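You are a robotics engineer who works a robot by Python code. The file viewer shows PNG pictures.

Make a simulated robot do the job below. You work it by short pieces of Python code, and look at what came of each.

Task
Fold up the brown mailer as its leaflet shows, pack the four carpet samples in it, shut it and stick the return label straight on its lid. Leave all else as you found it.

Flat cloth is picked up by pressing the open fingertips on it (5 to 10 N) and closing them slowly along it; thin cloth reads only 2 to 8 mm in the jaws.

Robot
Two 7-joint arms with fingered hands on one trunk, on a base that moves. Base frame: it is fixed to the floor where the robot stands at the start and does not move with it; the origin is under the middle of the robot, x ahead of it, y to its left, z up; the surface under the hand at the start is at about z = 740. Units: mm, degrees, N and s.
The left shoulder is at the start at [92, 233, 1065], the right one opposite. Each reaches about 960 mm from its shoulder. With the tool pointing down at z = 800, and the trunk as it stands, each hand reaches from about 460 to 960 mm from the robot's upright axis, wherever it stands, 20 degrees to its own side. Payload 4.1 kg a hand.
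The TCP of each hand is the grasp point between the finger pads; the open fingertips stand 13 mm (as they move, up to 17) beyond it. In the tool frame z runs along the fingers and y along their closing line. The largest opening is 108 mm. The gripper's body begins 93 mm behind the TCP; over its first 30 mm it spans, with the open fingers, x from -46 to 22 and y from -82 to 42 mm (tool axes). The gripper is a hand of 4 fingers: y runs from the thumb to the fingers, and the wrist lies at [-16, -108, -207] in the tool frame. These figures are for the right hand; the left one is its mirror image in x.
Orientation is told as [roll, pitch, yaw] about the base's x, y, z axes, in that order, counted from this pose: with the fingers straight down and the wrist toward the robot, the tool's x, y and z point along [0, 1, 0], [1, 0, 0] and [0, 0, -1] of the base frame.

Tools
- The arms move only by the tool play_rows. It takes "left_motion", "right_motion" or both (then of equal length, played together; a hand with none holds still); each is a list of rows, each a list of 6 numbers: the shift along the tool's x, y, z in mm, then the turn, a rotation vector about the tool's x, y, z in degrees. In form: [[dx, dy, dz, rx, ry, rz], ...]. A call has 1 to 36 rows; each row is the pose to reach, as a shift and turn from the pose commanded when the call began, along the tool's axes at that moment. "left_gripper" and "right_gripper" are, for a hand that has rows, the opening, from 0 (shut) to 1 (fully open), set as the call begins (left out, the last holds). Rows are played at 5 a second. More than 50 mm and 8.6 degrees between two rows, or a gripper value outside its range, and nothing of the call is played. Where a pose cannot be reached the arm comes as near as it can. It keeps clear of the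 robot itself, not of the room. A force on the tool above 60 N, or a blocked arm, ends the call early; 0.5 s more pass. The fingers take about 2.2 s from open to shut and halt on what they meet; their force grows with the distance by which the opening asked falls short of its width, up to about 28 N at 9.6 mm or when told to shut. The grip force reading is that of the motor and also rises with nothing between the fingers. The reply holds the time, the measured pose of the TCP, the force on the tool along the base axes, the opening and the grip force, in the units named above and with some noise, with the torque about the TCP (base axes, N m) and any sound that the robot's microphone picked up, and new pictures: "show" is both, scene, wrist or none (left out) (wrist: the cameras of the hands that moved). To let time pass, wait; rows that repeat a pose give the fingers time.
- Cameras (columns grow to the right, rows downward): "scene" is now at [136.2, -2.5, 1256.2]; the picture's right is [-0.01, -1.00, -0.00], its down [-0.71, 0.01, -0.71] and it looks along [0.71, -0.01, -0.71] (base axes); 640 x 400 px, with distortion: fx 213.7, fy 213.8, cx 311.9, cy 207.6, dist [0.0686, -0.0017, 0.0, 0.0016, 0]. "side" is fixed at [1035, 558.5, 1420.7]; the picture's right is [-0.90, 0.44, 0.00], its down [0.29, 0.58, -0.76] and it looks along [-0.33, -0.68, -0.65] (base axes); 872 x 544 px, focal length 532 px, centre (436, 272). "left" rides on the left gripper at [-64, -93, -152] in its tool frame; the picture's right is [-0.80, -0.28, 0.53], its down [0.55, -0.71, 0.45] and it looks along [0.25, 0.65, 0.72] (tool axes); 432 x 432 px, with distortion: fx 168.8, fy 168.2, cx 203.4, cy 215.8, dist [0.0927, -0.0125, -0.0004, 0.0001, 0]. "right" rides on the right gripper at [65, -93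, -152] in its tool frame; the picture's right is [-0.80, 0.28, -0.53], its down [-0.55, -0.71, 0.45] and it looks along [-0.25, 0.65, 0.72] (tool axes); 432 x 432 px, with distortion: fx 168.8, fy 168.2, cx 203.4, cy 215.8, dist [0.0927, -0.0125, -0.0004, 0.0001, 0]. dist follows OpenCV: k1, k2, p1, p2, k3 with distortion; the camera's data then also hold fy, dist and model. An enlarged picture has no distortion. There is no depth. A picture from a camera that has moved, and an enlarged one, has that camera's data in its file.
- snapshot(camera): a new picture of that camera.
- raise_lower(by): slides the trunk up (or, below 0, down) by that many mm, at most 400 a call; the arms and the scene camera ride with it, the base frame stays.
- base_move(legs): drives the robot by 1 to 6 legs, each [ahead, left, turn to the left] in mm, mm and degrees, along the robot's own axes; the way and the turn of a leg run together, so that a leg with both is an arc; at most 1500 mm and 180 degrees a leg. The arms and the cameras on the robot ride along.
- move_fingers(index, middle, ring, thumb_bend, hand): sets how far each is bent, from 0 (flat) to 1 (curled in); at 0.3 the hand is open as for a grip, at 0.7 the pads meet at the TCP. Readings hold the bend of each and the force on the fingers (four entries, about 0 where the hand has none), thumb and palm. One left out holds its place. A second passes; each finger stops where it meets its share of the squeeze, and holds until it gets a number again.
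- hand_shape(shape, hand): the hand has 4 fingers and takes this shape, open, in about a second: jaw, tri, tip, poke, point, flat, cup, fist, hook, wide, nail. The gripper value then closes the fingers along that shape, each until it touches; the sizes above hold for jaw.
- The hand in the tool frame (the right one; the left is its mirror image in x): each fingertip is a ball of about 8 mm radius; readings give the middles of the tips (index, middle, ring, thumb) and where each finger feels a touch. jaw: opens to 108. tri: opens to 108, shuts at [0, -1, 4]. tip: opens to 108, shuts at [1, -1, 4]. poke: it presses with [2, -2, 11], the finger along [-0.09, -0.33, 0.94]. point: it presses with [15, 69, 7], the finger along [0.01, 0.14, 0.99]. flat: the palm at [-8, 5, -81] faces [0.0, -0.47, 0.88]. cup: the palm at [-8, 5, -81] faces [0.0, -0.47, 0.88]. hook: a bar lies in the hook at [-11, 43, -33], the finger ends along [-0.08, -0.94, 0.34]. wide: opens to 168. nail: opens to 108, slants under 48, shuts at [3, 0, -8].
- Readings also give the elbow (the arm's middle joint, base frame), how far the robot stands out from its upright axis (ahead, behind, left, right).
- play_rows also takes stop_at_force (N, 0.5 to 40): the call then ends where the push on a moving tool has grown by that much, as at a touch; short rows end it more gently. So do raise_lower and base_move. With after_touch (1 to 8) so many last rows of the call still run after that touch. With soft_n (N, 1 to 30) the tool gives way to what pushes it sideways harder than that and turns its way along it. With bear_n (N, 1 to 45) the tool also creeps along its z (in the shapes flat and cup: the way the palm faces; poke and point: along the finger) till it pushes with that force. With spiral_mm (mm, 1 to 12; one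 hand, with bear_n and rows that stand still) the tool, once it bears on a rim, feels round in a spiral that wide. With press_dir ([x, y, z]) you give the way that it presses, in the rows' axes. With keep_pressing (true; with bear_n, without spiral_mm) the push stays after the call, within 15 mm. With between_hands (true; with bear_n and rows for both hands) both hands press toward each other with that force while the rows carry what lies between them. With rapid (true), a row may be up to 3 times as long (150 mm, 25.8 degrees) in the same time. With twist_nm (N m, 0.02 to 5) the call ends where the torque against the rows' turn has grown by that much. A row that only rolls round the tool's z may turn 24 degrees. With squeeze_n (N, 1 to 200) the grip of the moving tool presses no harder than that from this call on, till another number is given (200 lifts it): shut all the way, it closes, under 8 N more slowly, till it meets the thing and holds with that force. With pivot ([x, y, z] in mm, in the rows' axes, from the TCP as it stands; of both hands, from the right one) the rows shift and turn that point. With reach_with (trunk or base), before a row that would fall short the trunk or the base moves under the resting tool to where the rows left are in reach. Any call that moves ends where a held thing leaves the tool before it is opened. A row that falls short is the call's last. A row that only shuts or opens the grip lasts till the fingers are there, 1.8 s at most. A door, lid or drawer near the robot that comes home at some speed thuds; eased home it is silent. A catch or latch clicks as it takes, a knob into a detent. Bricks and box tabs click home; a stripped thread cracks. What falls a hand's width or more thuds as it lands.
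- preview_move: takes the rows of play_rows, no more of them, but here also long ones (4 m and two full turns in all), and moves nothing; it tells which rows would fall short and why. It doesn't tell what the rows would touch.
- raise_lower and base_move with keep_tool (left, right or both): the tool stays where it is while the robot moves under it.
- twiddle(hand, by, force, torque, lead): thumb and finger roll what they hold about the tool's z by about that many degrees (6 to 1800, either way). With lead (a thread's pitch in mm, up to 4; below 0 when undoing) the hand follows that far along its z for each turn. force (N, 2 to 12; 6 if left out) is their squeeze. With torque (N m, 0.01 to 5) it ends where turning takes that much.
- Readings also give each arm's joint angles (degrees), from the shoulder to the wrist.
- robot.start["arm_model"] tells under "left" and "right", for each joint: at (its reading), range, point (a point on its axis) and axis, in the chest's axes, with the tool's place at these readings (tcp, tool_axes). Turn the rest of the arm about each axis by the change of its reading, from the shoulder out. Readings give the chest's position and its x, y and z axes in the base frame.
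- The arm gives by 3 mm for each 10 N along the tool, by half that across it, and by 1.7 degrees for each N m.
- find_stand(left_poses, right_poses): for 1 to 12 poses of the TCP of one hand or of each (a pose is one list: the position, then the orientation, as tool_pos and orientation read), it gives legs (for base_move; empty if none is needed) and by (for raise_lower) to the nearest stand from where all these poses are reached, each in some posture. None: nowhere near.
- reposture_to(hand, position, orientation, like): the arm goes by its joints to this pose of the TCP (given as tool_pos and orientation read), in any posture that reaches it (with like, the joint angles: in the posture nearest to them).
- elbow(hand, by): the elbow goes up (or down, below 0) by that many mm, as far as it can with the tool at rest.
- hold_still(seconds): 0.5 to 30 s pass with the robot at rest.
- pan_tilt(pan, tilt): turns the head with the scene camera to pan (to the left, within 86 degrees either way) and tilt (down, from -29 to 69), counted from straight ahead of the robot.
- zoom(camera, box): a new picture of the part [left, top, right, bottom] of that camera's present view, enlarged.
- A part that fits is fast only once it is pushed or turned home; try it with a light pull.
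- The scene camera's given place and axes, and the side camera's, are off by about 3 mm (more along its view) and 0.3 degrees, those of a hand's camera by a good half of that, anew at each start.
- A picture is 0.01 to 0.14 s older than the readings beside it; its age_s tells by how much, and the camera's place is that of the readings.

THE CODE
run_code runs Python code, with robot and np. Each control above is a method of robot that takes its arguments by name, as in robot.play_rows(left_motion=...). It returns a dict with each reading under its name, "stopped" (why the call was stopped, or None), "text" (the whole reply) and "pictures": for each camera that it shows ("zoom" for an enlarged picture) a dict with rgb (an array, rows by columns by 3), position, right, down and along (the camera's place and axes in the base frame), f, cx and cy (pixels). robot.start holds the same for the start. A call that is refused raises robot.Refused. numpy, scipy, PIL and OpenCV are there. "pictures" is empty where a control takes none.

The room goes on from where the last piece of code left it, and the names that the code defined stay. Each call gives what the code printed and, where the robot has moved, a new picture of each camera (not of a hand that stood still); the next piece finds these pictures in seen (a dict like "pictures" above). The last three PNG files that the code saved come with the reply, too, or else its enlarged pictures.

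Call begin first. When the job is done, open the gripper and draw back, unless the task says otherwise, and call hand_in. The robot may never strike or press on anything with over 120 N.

Request:
begin()

```text
The code runs in /workdir/runs/start0.
time: 0.0
left_tool_pos: [580.4, 98.9, 929.7]
left_orientation: [0.0, 0.1, 0.0]
left_force: [-0.2, 0.0, -0.5]
left_wrist_torque: [0.0, 0.01, 0.01]
left_width: 107.7
left_finger_force: 0.1
left_shape: jaw
left_bend: [0.3, 0.3, 0.3, 0.3]
left_finger forces: [0.0, 0.0, 0.0, 0.0, 0.0, 0.1]
left_fingertips: [[-9.6, 61.0, 4.2], [10.9, 61.6, 3.6], [28.0, 62.2, 0.0], [6.7, -60.9, 2.4]]
left_joint angles: [91.5, 57.6, -68.8, 112.4, -111.3, 83.7, -104.2]
left_elbow: [401.1, 442.3, 1150.8]
right_tool_pos: [528.7, -355.8, 1033.5]
right_orientation: [0.2, 0.0, -0.1]
right_force: [-0.1, 0.3, -1.0]
right_wrist_torque: [0.02, 0.0, -0.02]
right_width: 107.6
right_finger_force: 0.1
right_shape: jaw
right_bend: [0.3, 0.3, 0.3, 0.3]
right_finger forces: [0.0, 0.0, 0.1, 0.0, 0.0, 0.1]
right_fingertips: [[9.5, 61.5, 3.4], [-10.3, 62.0, 3.7], [-28.2, 61.4, 0.1], [-7.2, -61.4, 2.4]]
right_joint angles: [53.6, 87.3, -17.7, 110.9, -96.2, 89.4, -143.2]
right_elbow: [215.6, -596.1, 1098.6]
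trunk travel left (down, up): [-550.0, 390.0]
robot x, y, heading: [3.4, -4.2, -0.1]
stands out: [661.0, 289.0, 507.0, 670.0]
chest position: [3.7, -0.5, 1044.2]
chest axes: [[1.0, 0.0, -0.0038], [0.0, 1.0, 0.001], [0.0038, -0.001, 1.0]]
head pan, tilt: [-0.8, 44.8]
at 0 s; pictures: scene, right, left, side
```

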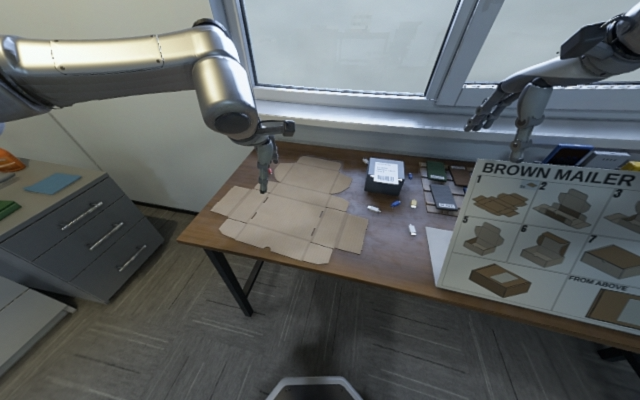

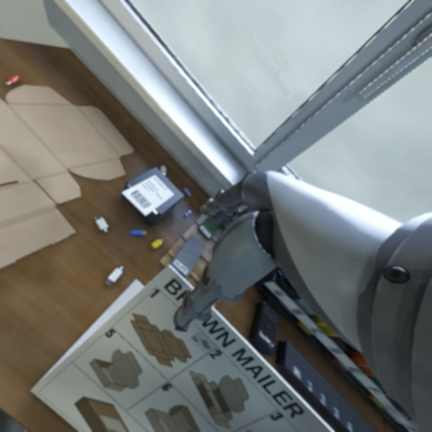

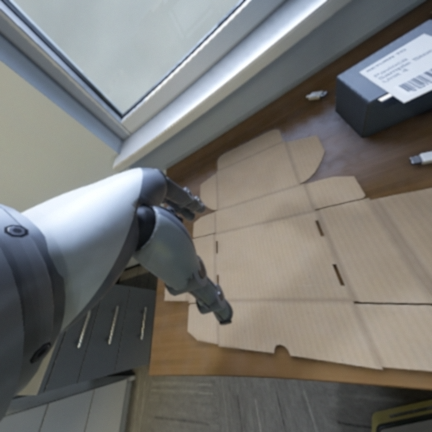

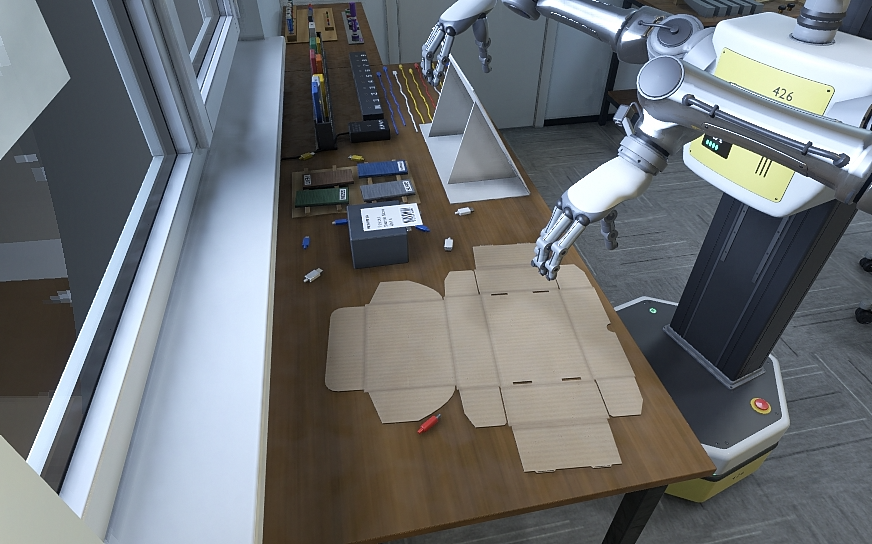

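```python
import numpy as np, cv2
from PIL import Image
def save(p,name):
    Image.fromarray(p['rgb']).save(name)
r=robot.zoom(camera='scene',box=[430,150,640,340]); 
print(r['text'])
save(r['pictures']['zoom'],'z1.png')
print(r['pictures']['zoom']['rgb'].shape)
print(robot.start.keys())
```

```text
2.17 times; it has an f, cx and cy of its own
(397, 640, 3)
dict_keys(['stopped', 'text', 'time', 'left_tool_pos', 'left_orientation', 'left_force', 'left_wrist_torque', 'left_width', 'left_finger_force', 'left_shape', 'left_bend', 'left_finger forces', 'left_fingertips', 'left_joint angles', 'left_elbow', 'right_tool_pos', 'right_orientation', 'right_force', 'right_wrist_torque', 'right_width', 'right_finger_force', 'right_shape', 'right_bend', 'right_finger forces', 'right_fingertips', 'right_joint angles', 'right_elbow', 'trunk travel left (down, up)', 'robot x, y, heading', 'stands out', 'chest position', 'chest axes', 'head pan, tilt', 'pictures', 'arm_model'])
at 0 s; pictures: z1.png
```

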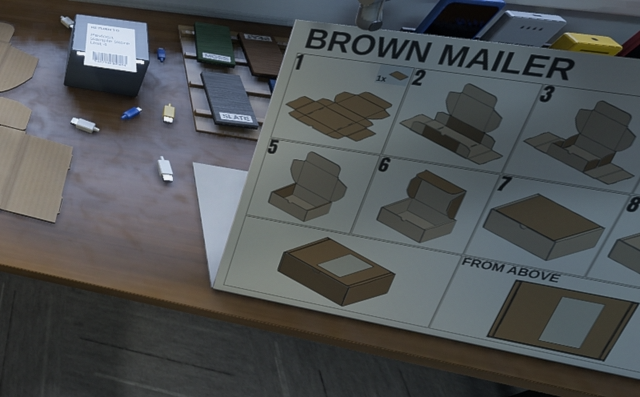

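```python
r=robot.pan_tilt(pan=-40,tilt=40)
print(r['text'])
save(r['pictures']['scene'],'s.png')
```

```text
time: 1.5
left_tool_pos: [580.5, 99.0, 929.9]
left_orientation: [0.0, 0.1, 0.0]
left_force: [-0.3, 0.0, -0.5]
left_wrist_torque: [0.02, -0.01, -0.03]
left_width: 107.7
left_finger_force: 0.2
left_shape: jaw
left_bend: [0.3, 0.3, 0.3, 0.3]
left_finger forces: [0.0, 0.0, 0.0, 0.0, 0.0, 0.0]
left_fingertips: [[-9.6, 61.0, 4.2], [10.9, 61.6, 3.6], [28.0, 62.2, 0.0], [6.7, -60.9, 2.4]]
left_joint angles: [91.5, 57.6, -68.8, 112.3, -111.2, 83.7, -104.3]
left_elbow: [401.1, 442.3, 1150.8]
right_tool_pos: [528.9, -355.7, 1033.4]
right_orientation: [0.2, 0.0, -0.1]
right_force: [0.7, 0.2, 0.5]
right_wrist_torque: [0.0, 0.01, -0.01]
right_width: 107.6
right_finger_force: 0.1
right_shape: jaw
right_bend: [0.3, 0.3, 0.3, 0.3]
right_finger forces: [0.0, 0.0, 0.0, 0.0, 0.1, 0.0]
right_fingertips: [[9.5, 61.5, 3.4], [-10.3, 62.0, 3.7], [-28.2, 61.4, 0.1], [-7.2, -61.4, 2.4]]
right_joint angles: [53.7, 87.2, -17.7, 110.8, -96.2, 89.4, -143.2]
right_elbow: [217.2, -595.6, 1099.3]
trunk travel left (down, up): [-550.0, 390.0]
robot x, y, heading: [3.4, -4.2, -0.1]
stands out: [661.0, 289.0, 507.0, 670.0]
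chest position: [3.7, -0.6, 1044.2]
chest axes: [[1.0, 0.0, -0.0038], [0.0, 1.0, 0.001], [0.0038, -0.001, 1.0]]
head pan, tilt: [-40.1, 40.1]
at 1 s; pictures: scene, side, s.png
```

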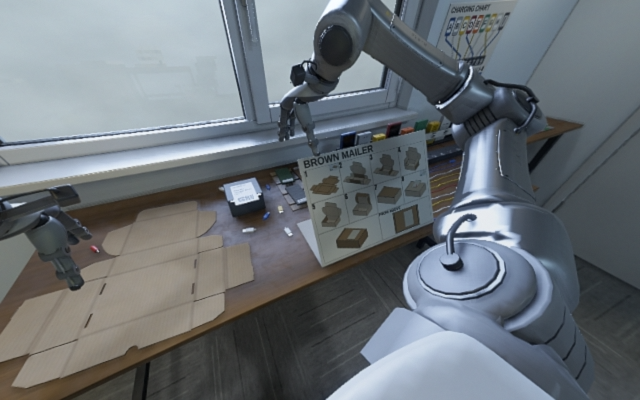

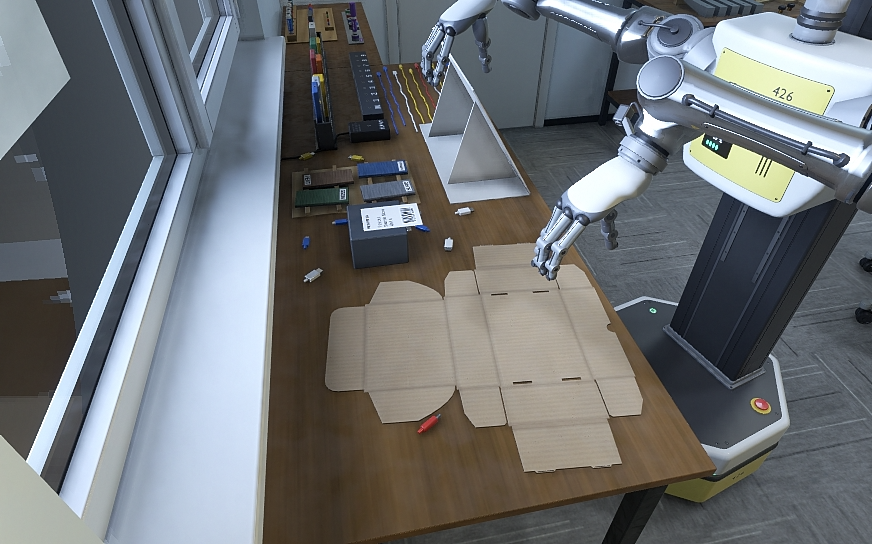

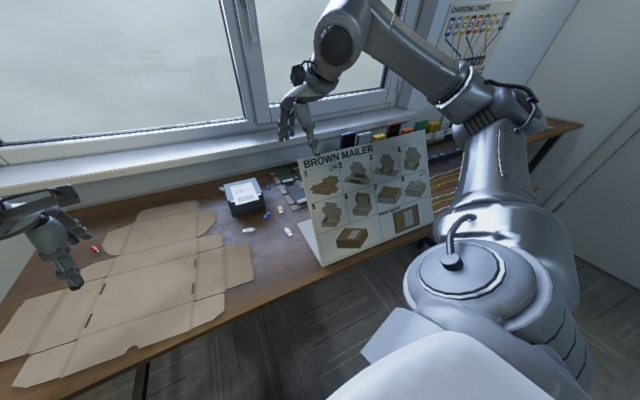

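```python
def zs(cam,box,name,scale=1.0):
    r=robot.zoom(camera=cam,box=box); p=r['pictures']['zoom']
    im=Image.fromarray(p['rgb'])
    if scale!=1: im=im.resize((int(im.width*scale),int(im.height*scale)),Image.LANCZOS)
    im.save(name); return p
p=zs('scene',[290,125,445,275],'z1.png',2)
p=zs('scene',[298,150,378,210],'z2.png',2)
p=zs('scene',[358,135,438,205],'z3.png',2)
```

```text
at 1 s; pictures: z1.png, z2.png, z3.png
```

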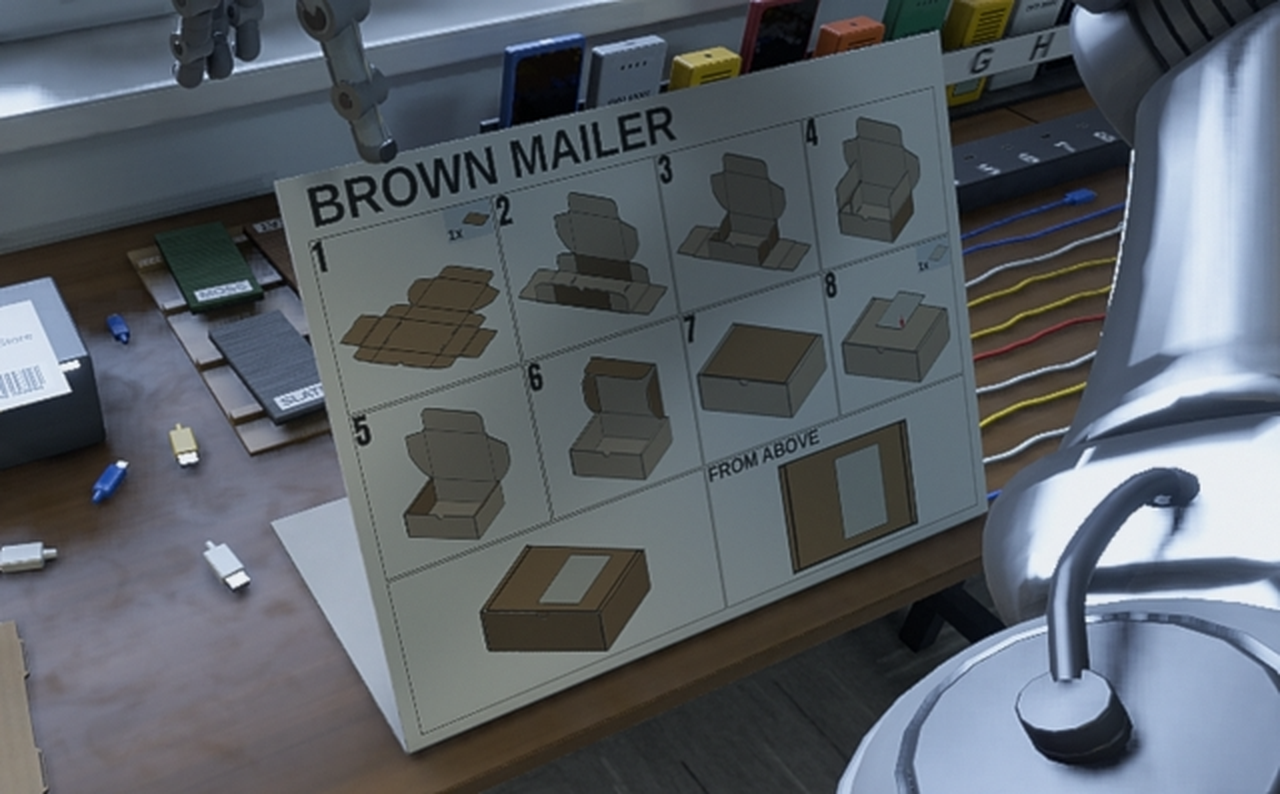

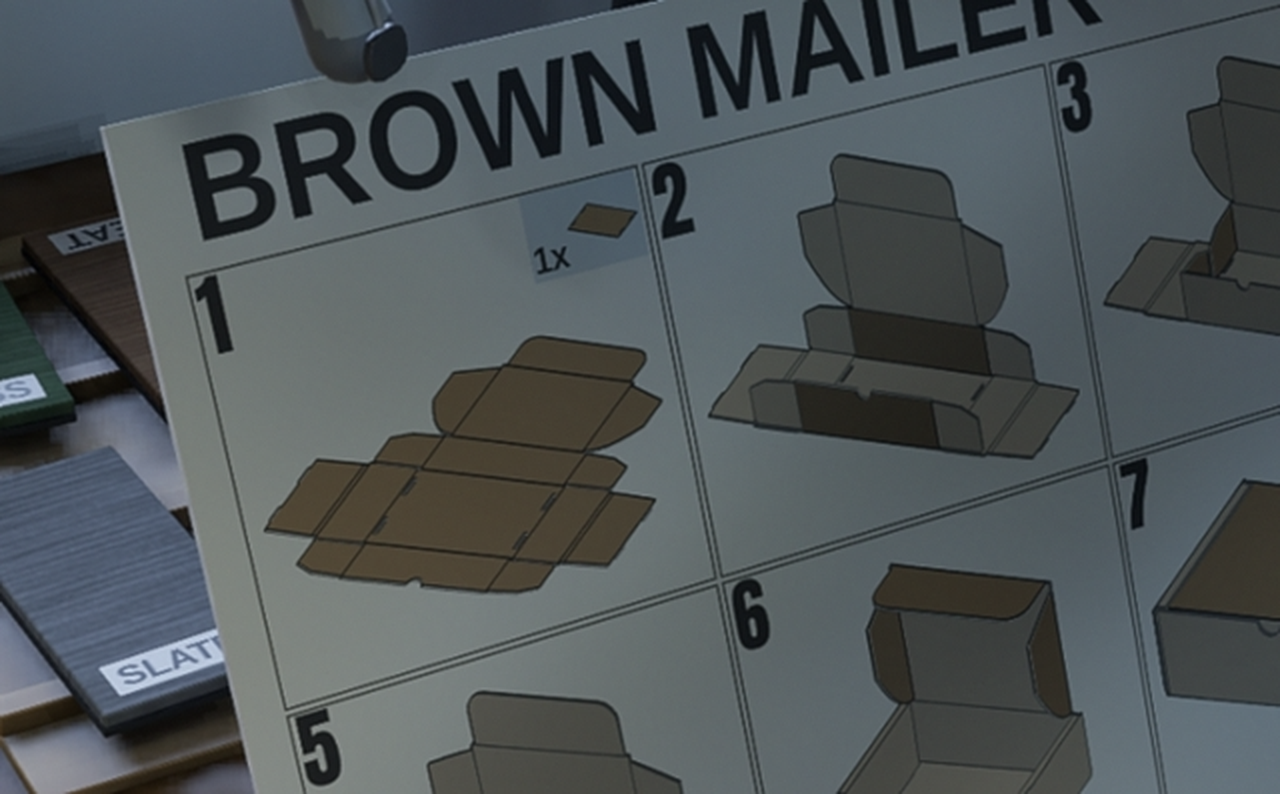

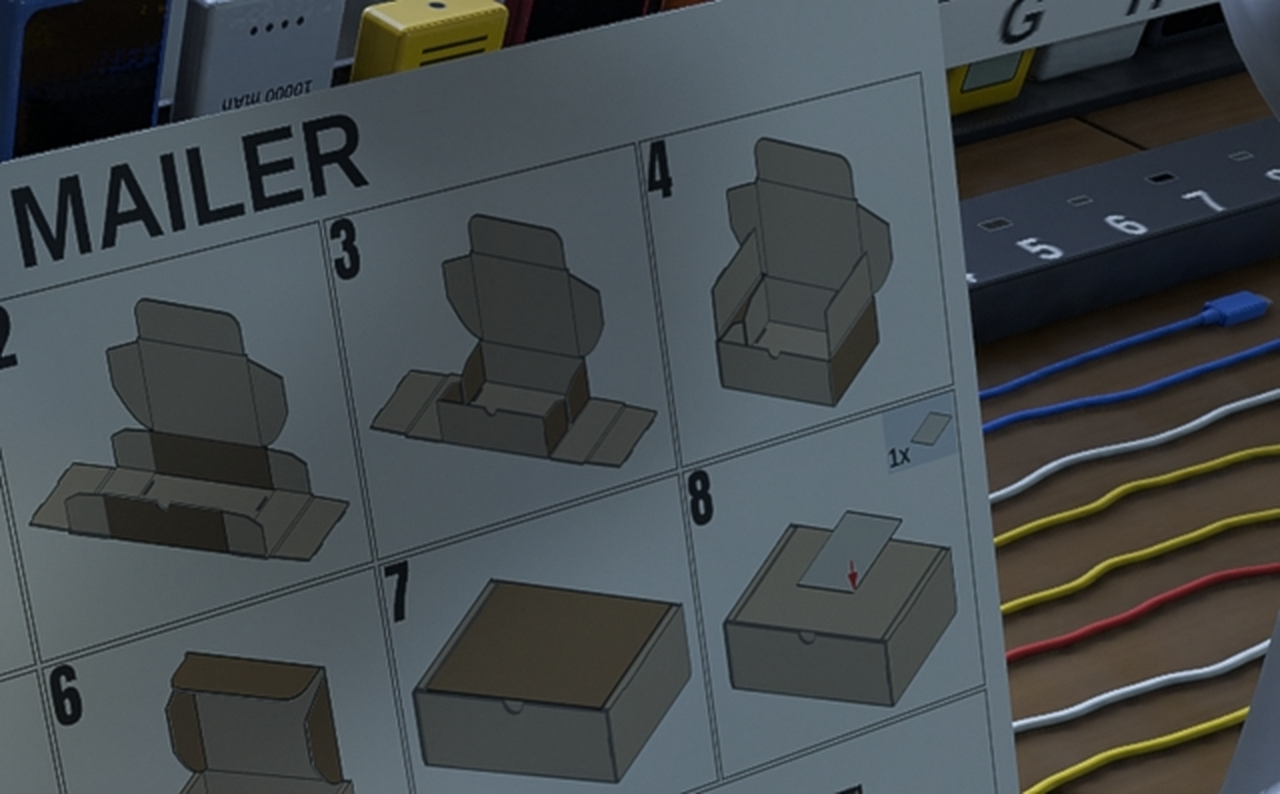

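```python
def zs(cam,box,name,scale=1.0,gain=1.0):
    r=robot.zoom(camera=cam,box=box); p=r['pictures']['zoom']
    a=np.clip(p['rgb'].astype(float)*gain,0,255).astype(np.uint8)
    im=Image.fromarray(a)
    if scale!=1: im=im.resize((int(im.width*scale),int(im.height*scale)),Image.LANCZOS)
    im.save(name); return p
p=zs('scene',[310,185,385,235],'z1.png',2,1.8)
p=zs('scene',[320,205,430,260],'z2.png',2,1.8)
p=zs('scene',[375,195,435,240],'z3.png',2,1.8)
```

```text
at 1 s; pictures: z1.png, z2.png, z3.png
```

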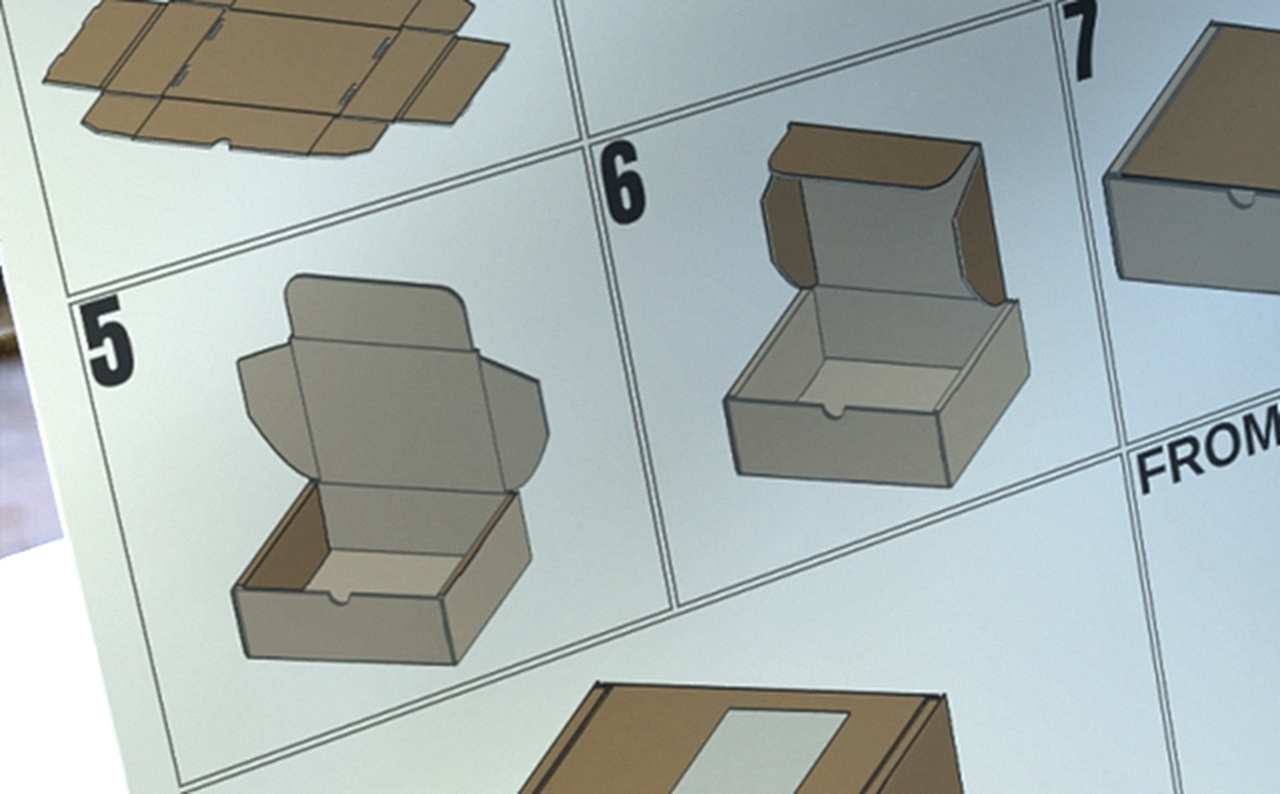

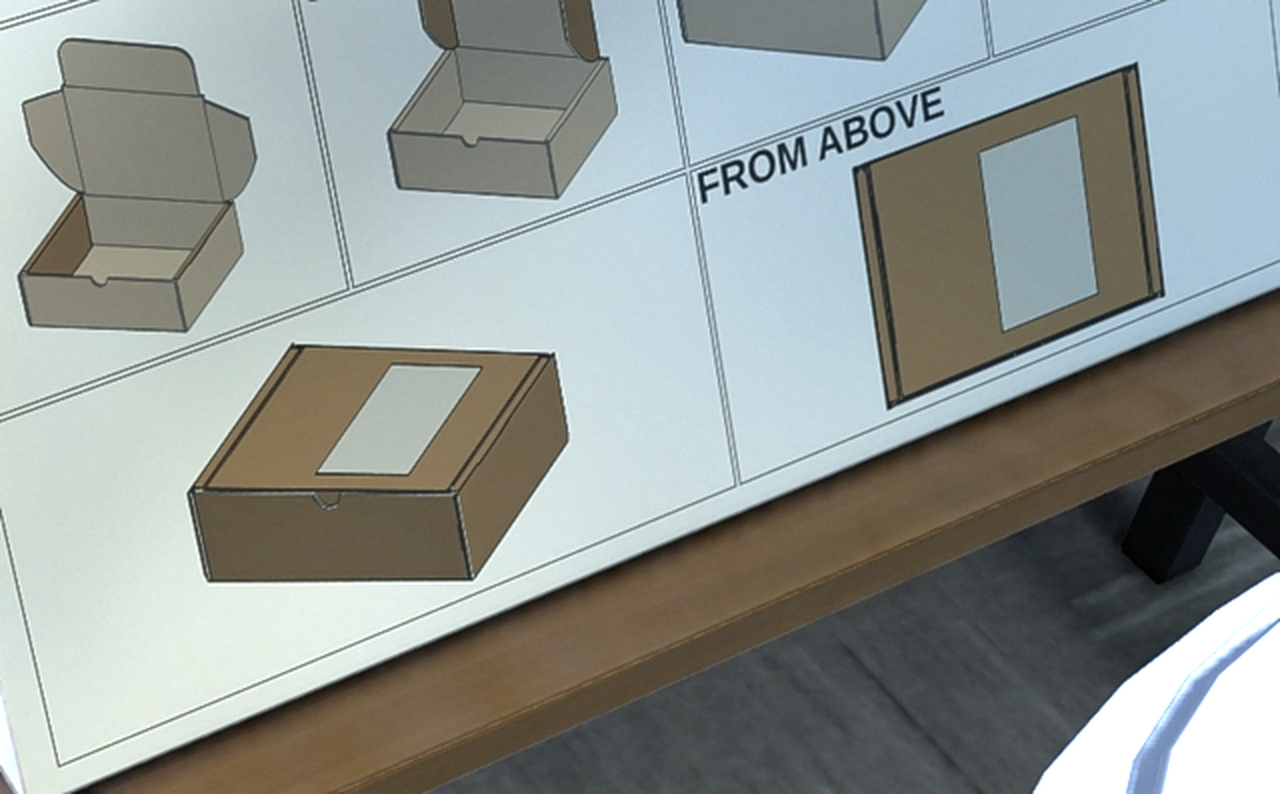

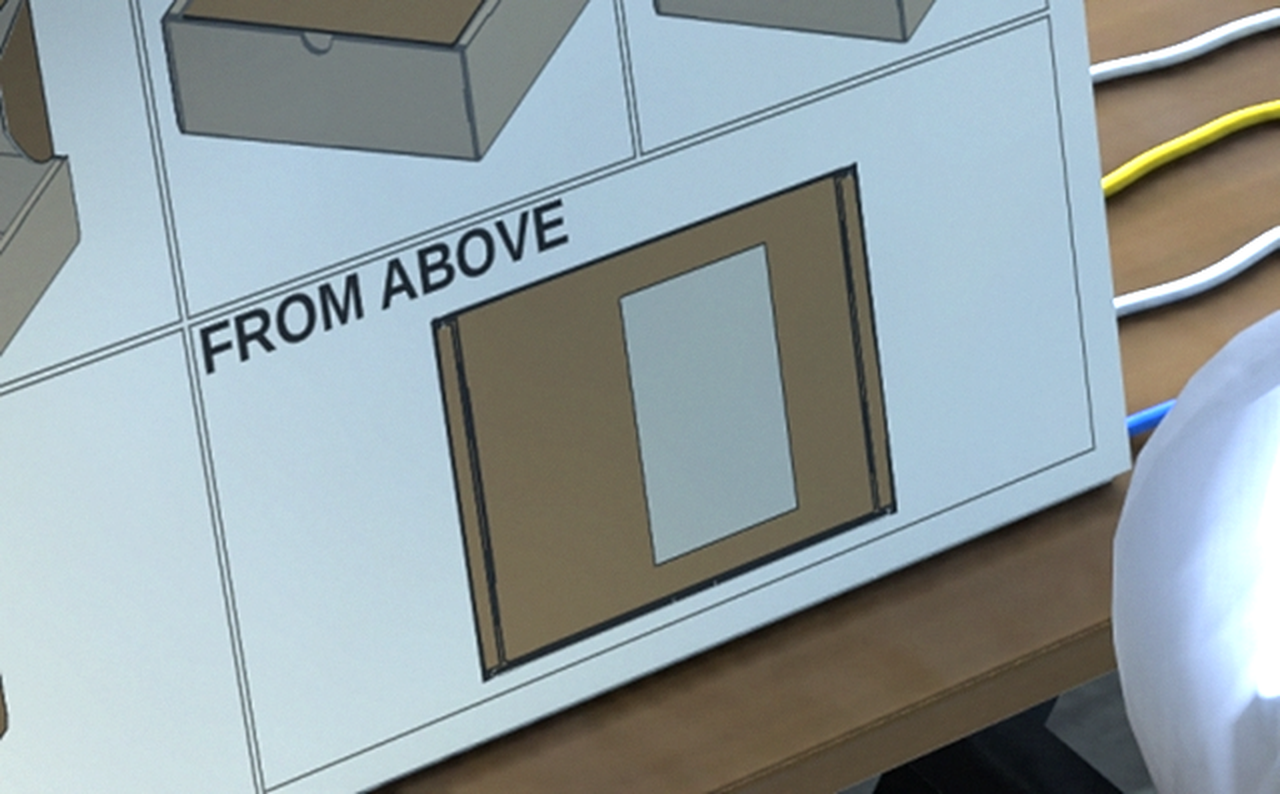

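```python
r=robot.pan_tilt(pan=0,tilt=45)
p1=zs('side',[310,230,670,480],'z1.png',1.5)
p2=zs('side',[280,140,480,290],'z2.png',1.5)
p3=zs('scene',[190,130,400,280],'z3.png',2)
for k,v in p1.items():
    if k!='rgb': print(k,v)
for k,v in r['pictures']['scene'].items():
    if k!='rgb': print(k,v)
print(robot.start['arm_model'])
```

```text
position [1035.   558.5 1420.7]
right [-0.898  0.44   0.   ]
down [ 0.286   0.5838 -0.7599]
along [-0.3343 -0.6824 -0.6501]
f 1157.3
cx 318.5
cy 91.4
age_s 0.035
position [ 136.1   -1.5 1256. ]
right [-0.0022 -1.     -0.001 ]
down [-0.7084  0.0023 -0.7058]
along [ 0.7058 -0.0008 -0.7085]
f 213.7
cx 311.9
cy 207.6
fy 213.8
dist [ 0.0686 -0.0017  0.      0.0016  0.    ]
model radial
age_s 0.052
{'left': {'at': [91.51, 57.63, -68.78, 112.36, -111.27, 83.69, -104.2], 'range': [[-66.0, 170.0], [-23.0, 147.0], [-147.0, 147.0], [2.0, 144.0], [-164.0, 164.0], [-115.0, 115.0], [-172.0, 172.0]], 'point': [[66.1, 166.7, 0.4], [87.7, 233.7, 21.7], [175.0, 304.2, 46.2], [397.5, 443.9, 108.2], [454.3, 350.6, 122.7], [462.6, 118.3, 98.2], [496.0, 118.2, 54.5]], 'axis': [[0.0011, -0.9556, -0.2946], [-0.0299, -0.2945, 0.9552], [-0.76, -0.614, -0.2131], [0.2628, 0.0094, -0.9648], [-0.2606, 0.9635, -0.0616], [0.7703, 0.2459, 0.5883], [-0.607, 0.0006, 0.7947]], 'slides': [False, False, False, False, False, False, False], 'tcp': [572.2, 101.9, -108.0], 'tool_axes': [[-0.0002, 1.0, -0.0009], [1.0, 0.0002, 0.0066], [0.0066, -0.0009, -1.0]]}, 'right': {'at': [53.63, 87.3, -17.69, 110.9, -96.24, 89.36, -143.21], 'range': [[-66.0, 170.0], [-23.0, 147.0], [-147.0, 147.0], [2.0, 144.0], [-164.0, 164.0], [-115.0, 115.0], [-172.0, 172.0]], 'point': [[66.1, -164.6, 0.7], [83.5, -235.6, 9.3], [115.0, -345.6, 19.3], [213.3, -593.6, 59.8], [298.2, -555.4, 118.8], [411.6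, -368.7, 202.0], [445.0, -368.7, 158.3]], 'axis': [[-0.0011, -0.955, 0.2965], [-0.59, -0.2387, -0.7713], [0.2736, -0.9579, 0.0872], [-0.5444, -0.0795, 0.8351], [0.6432, 0.5995, 0.4764], [-0.4761, 0.8003, -0.3644], [0.6069, -0.0008, -0.7948]], 'slides': [False, False, False, False, False, False, False], 'tcp': [521.1, -352.7, -4.3], 'tool_axes': [[-0.0001, 1.0, -0.0011], [1.0, 0.0001, 0.0064], [0.0064, -0.0011, -1.0]]}}
at 3 s; pictures: scene, side, z1.png, z2.png, z3.png
```

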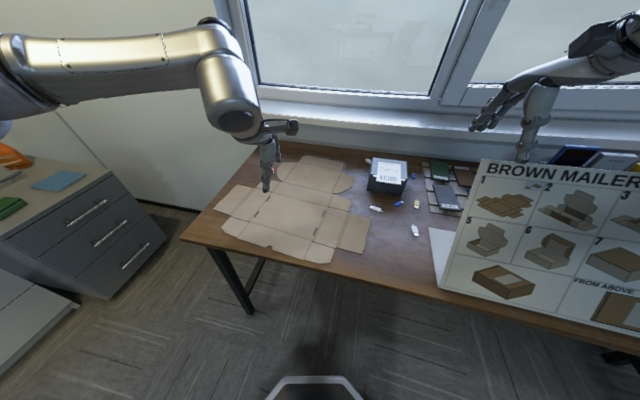

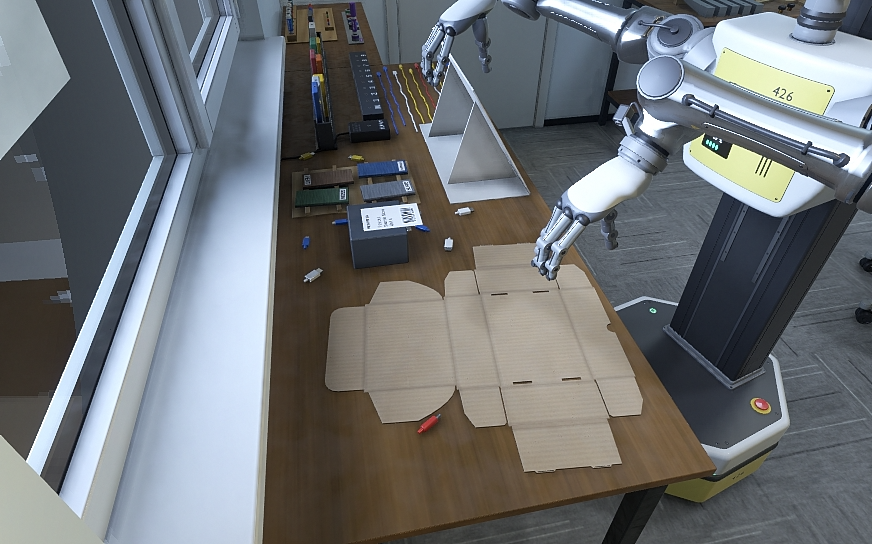

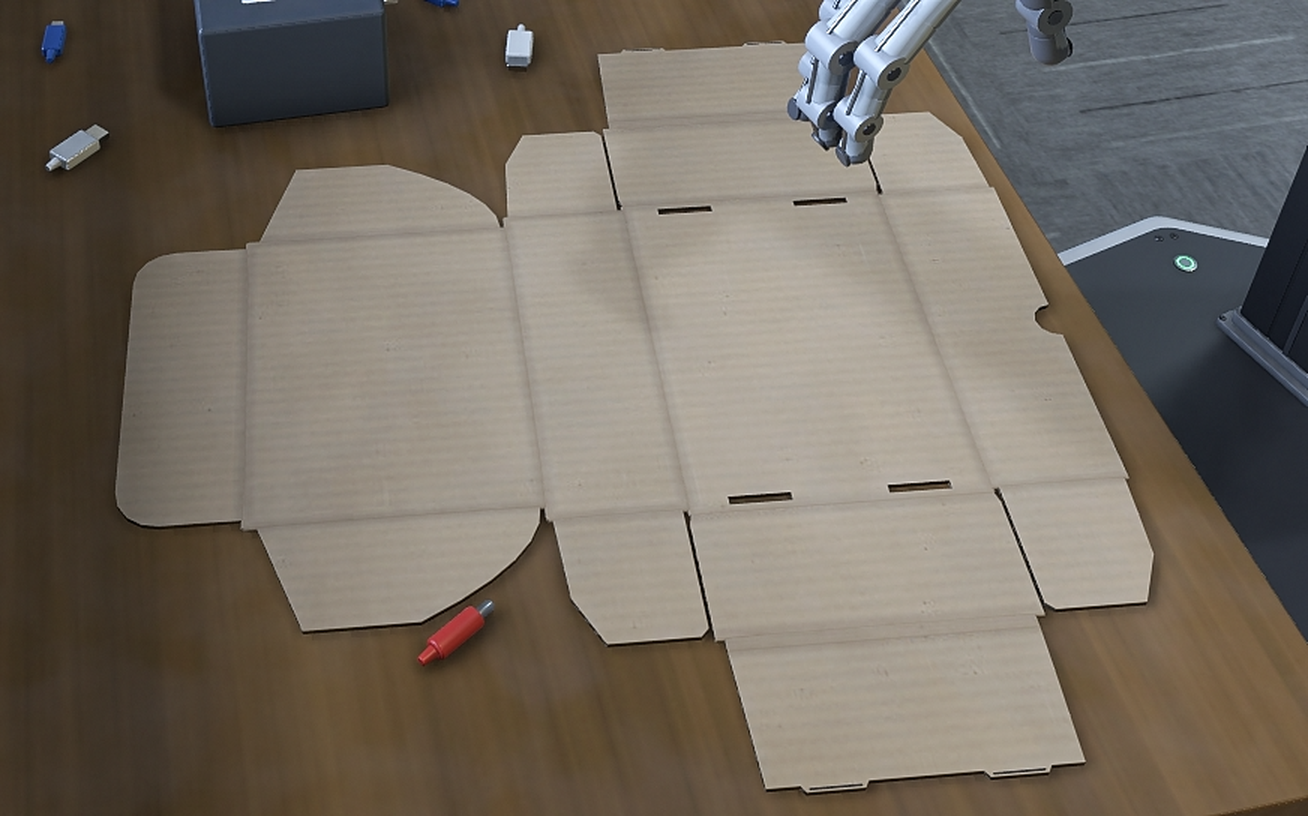

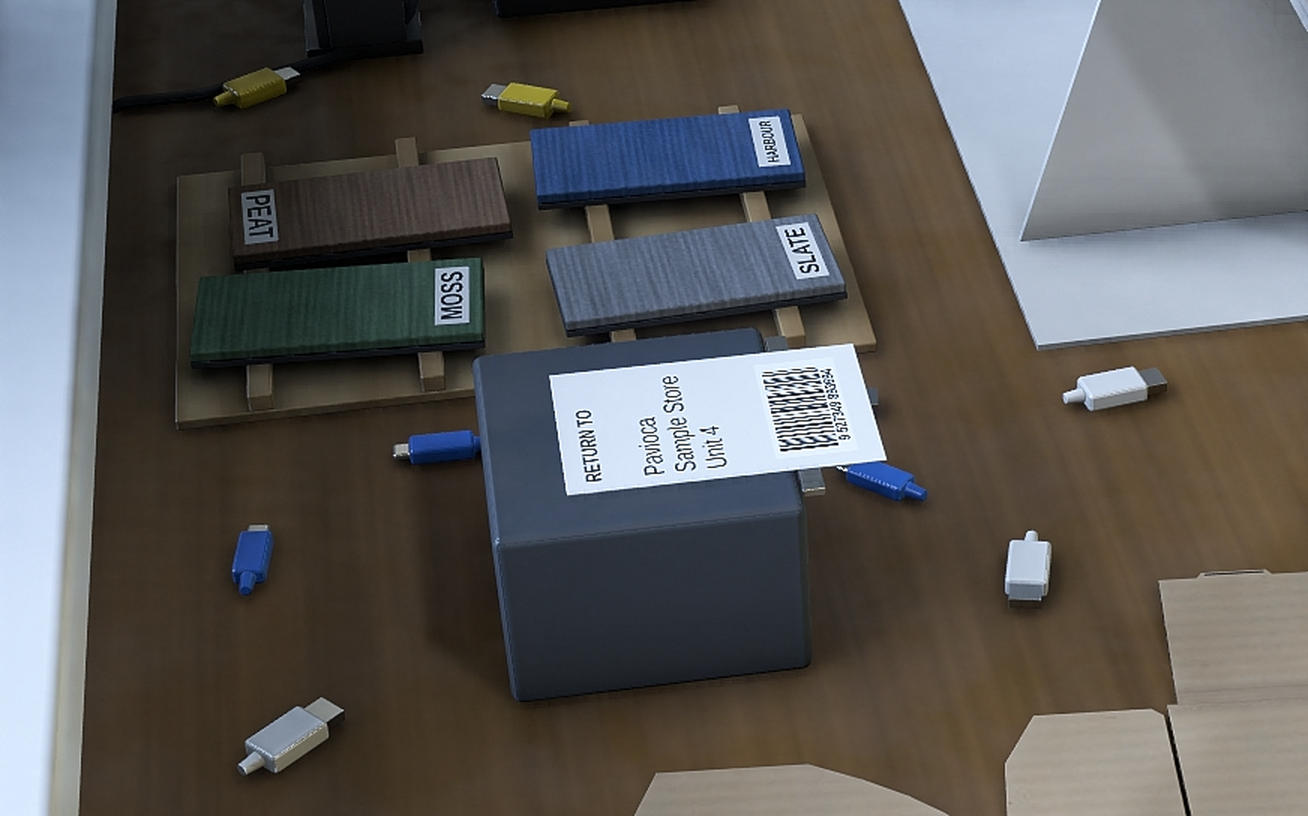

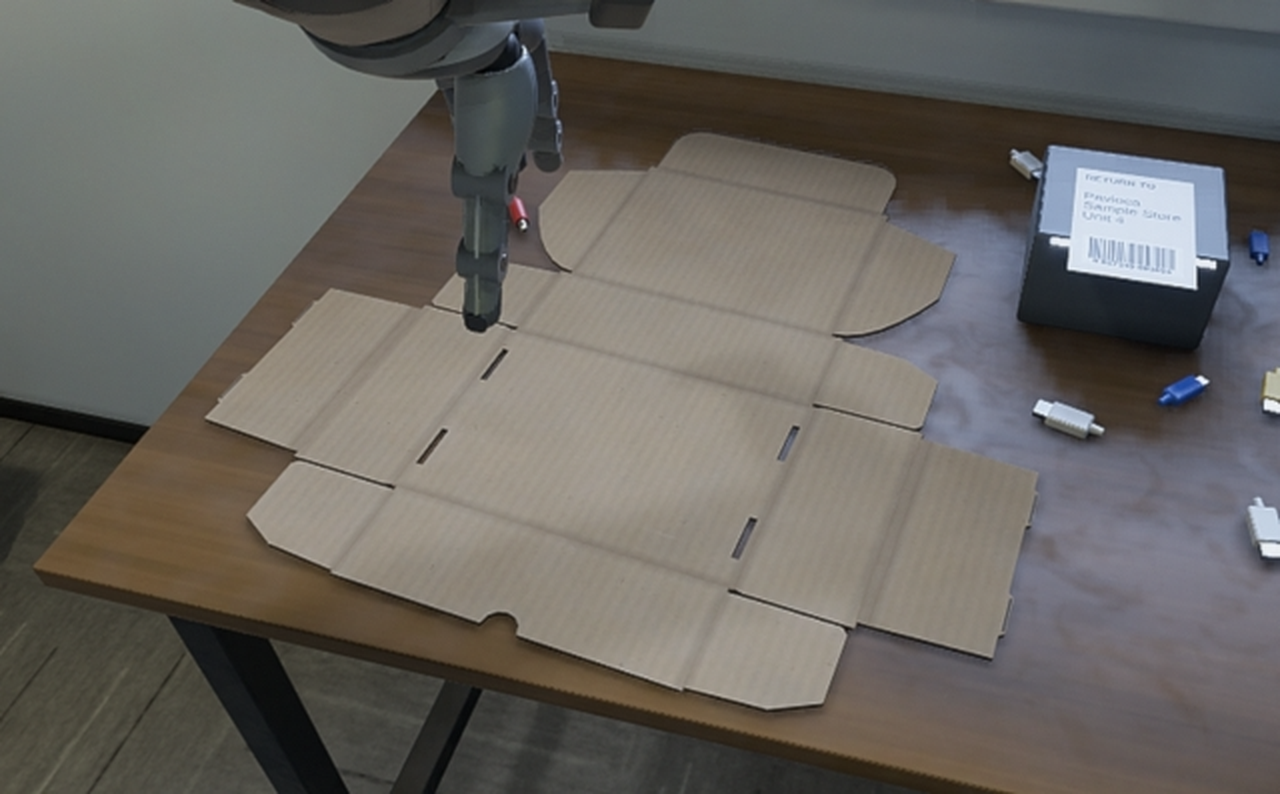

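```python
from scipy.spatial.transform import Rotation as Rot
np.set_printoptions(precision=1,suppress=True,linewidth=160)
def ray(p,u,v):
    x=(u-p['cx'])/p['f']; y=(v-p['cy'])/p.get('fy',p['f'])
    if 'dist' in p and p['dist'] is not None:
        K=np.eye(3)
        pt=cv2.undistortPointsIter(np.array([[[x,y]]],float),K,np.array(p['dist'],float),None,None,(3,100,1e-9))[0,0]
        x,y=pt
    d=np.array(p['along'])+x*np.array(p['right'])+y*np.array(p['down'])
    return np.array(p['position'],float),d/np.linalg.norm(d)
def onz(p,u,v,z,s=1.0):
    o,d=ray(p,(u+.5)/s-.5,(v+.5)/s-.5); return o+d*(z-o[2])/d[2]
def tri(obs):
    A=np.zeros((3,3));b=np.zeros(3);R=[]
    for p,u,v,s in obs:
        o,d=ray(p,(u+.5)/s-.5,(v+.5)/s-.5);M=np.eye(3)-np.outer(d,d);A+=M;b+=M@o;R.append((o,M))
    X=np.linalg.solve(A,b)
    return X,[round(float(np.linalg.norm(M@(X-o))),1) for o,M in R]
def proj(p,X):
    X=np.atleast_2d(np.array(X,float))-np.array(p['position'])
    z=X@np.array(p['along']);x=X@np.array(p['right'])/z;y=X@np.array(p['down'])/z
    if 'dist' in p and p['dist'] is not None:
        k1,k2,q1,q2,k3=p['dist'];r2=x*x+y*y;f=1+k1*r2+k2*r2**2+k3*r2**3
        x,y=x*f+2*q1*x*y+q2*(r2+2*x*x),y*f+q1*(r2+2*y*y)+2*q2*x*y
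    return np.stack([x*p['f']+p['cx'],y*p.get('fy',p['f'])+p['cy']],1)
pts={'base FL':((997,489),(393,487)),'base FR':((880,193),(731,591)),'base BL':((687,512),(517,329)),'base BR':((620,209),(815,405)),
'Ltip F':((1085,762),(206,418)),'Ltip B':((765,788),(330,289)),'Rtip B':((598,55),(1037,473)),'front L':((1128,478),(331,572)),'front R':((993,187),(683,689)),
'lid hinge L':((543,510),(572,271)),'lid hinge R':((502,226),(835,336)),'lidflapL':((303,631),(569,170)),'lidflapR':((296,170),(956,255)),'lid top R':((246,244),(888,217)),'lid top L':((242,528),(655,168))}
for k,(a,b) in pts.items():
    X,e=tri([(p1,*a,1.5),(p3,*b,2)]); print(k,X,e,onz(p1,*a,743,1.5),onz(p3,*b,743,2))
```

```text
base FL [579.2 196.  747.8] [0.5, 0.5] [575.8 193.9 743. ] [583.7 197.4 743. ]
base FR [503.4  -2.8 748. ] [0.8, 0.8] [499.4  -6.  743. ] [507.6  -3.5 743. ]
base BL [720.5 141.3 747.5] [0.9, 0.9] [718.1 139.4 743. ] [726.4 141.9 743. ]
base BR [644.9 -56.1 749.2] [1.1, 1.1] [641.2 -60.4 743. ] [652.1 -57.6 743. ]
Ltip F [637.5 325.5 746.9] [0.8, 0.8] [634.8 324.8 743. ] [641.7 327.2 743. ]
Ltip B [764.5 277.5 747.7] [0.3, 0.3] [762.8 275.2 743. ] [770.1 280.3 743. ]
Rtip B [ 587.1 -184.9  749.8] [0.6, 0.6] [ 582.6 -191.6  743. ] [ 593.6 -187.9  743. ]
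front L [517.6 218.  747.1] [0.9, 0.9] [514.  216.7 743. ] [521.2 219.1 743. ]
front R [442.5  22.  748.6] [1.1, 1.1] [437.3  18.7 743. ] [446.7  21.3 743. ]
lid hinge L [782.  110.1 748.4] [1.3, 1.3] [779.6 108.  743. ] [790.1 110.3 743. ]
lid hinge R [711.1 -73.3 748.7] [0.9, 0.9] [708.3 -77.5 743. ] [718.5 -74.9 743. ]
lidflapL [909.4 123.7 749.9] [0.5, 0.5] [907.9 119.8 743. ] [920.6 125.  743. ]
lidflapR [ 798.  -167.   749.9] [0.7, 0.7] [ 795.5 -173.4  743. ] [ 808.  -169.9  743. ]
lid top R [ 845.6 -122.5  749.3] [1.0, 1.0] [ 843.7 -127.5  743. ] [ 855.5 -124.8  743. ]
lid top L [914.2  56.4 747.8] [1.3, 1.3] [913.   54.3 743. ] [923.2  56.  743. ]
at 3 s; pictures: none, as the robot has not moved
```

```python
from PIL import ImageDraw
class Fr:
    def __init__(s,o,a):
        s.o=np.array(o,float); s.a=a; s.R=Rot.from_euler('z',a,degrees=True).as_matrix()
    def w(s,p): return np.array(p,float)@s.R.T+s.o
    def l(s,P): return (np.array(P,float)-s.o)@s.R
B=Fr([612,69.6,0],-21.0)
def ortho(p,F,z,xr,yr,res=0.5,name=None,grid=50,gain=1.0):
    xs=np.arange(xr[1],xr[0],-res); ys=np.arange(yr[1],yr[0],-res)
    X,Y=np.meshgrid(xs,ys,indexing='ij')
    P=F.w(np.stack([X.ravel(),Y.ravel(),np.full(X.size,z)],1))
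    uv=proj(p,P).astype(np.float32)
    im=cv2.remap(p['rgb'],uv[:,0].reshape(X.shape),uv[:,1].reshape(X.shape),cv2.INTER_CUBIC)
    im=Image.fromarray(np.clip(im*gain,0,255).astype(np.uint8)); d=ImageDraw.Draw(im,'RGBA')
    if grid:
        for x in np.arange(np.ceil(xr[0]/grid)*grid,xr[1],grid):
            r=(xr[1]-x)/res; d.line([(0,r),(im.width,r)],fill=(0,255,255,70)); d.text((2,r),str(int(x)),fill=(255,255,0,255))
        for y in np.arange(np.ceil(yr[0]/grid)*grid,yr[1],grid):
            c=(yr[1]-y)/res; d.line([(c,0),(c,im.height)],fill=(0,255,255,70)); d.text((c+2,2),str(int(y)),fill=(255,255,0,255))
    if name: im.save(name)
    return im
ortho(p1,B,748,(-200,400),(-300,300),0.5,'o1.png')
ps=robot.snapshot(camera='side')['pictures']['side']
ortho(ps,B,745,(-300,600),(-900,400),1,'o2.png',100)
for k,(a,b) in pts.items():
    print(k,B.l(onz(p1,*a,748.3,1.5)),B.l(onz(p3,*b,748.3,2)))
```

```text
base FL [-76.  107.  748.3] [-75.8 105.6 748.3]
base FR [ -75.7 -105.3  748.3] [ -74.9 -107.   748.3]
base BL [ 75.2 107.1 748.3] [ 75.8 104.9 748.3]
base BR [  75.  -105.2  748.3] [  77.8 -105.8  748.3]
Ltip F [-67.9 249.2 748.3] [-68.3 246.1 748.3]
Ltip B [ 68.3 248.8 748.3] [ 67.  248.3 748.3]
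Rtip B [  67.3 -247.7  748.3] [  70.1 -246.9  748.3]
front L [-141.4  106.2  748.3] [-141.3  103.4  748.3]
front R [-142.  -104.5  748.3] [-140.  -105.7  748.3]
lid hinge L [143.3  99.9 748.3] [145.7  98.3 748.3]
lid hinge R [143.2 -97.3 748.3] [145.3 -98.2 748.3]
lidflapL [258.  156.5 748.3] [261.1 158.2 748.3]
lidflapR [ 258.1 -155.1  748.3] [ 261.7 -154.2  748.3]
lid top R [286.4 -95.5 748.3] [289.6 -95.7 748.3]
lid top L [285.9  97.6 748.3] [288.   95.4 748.3]
at 3 s; pictures: o1.png, o2.png
```

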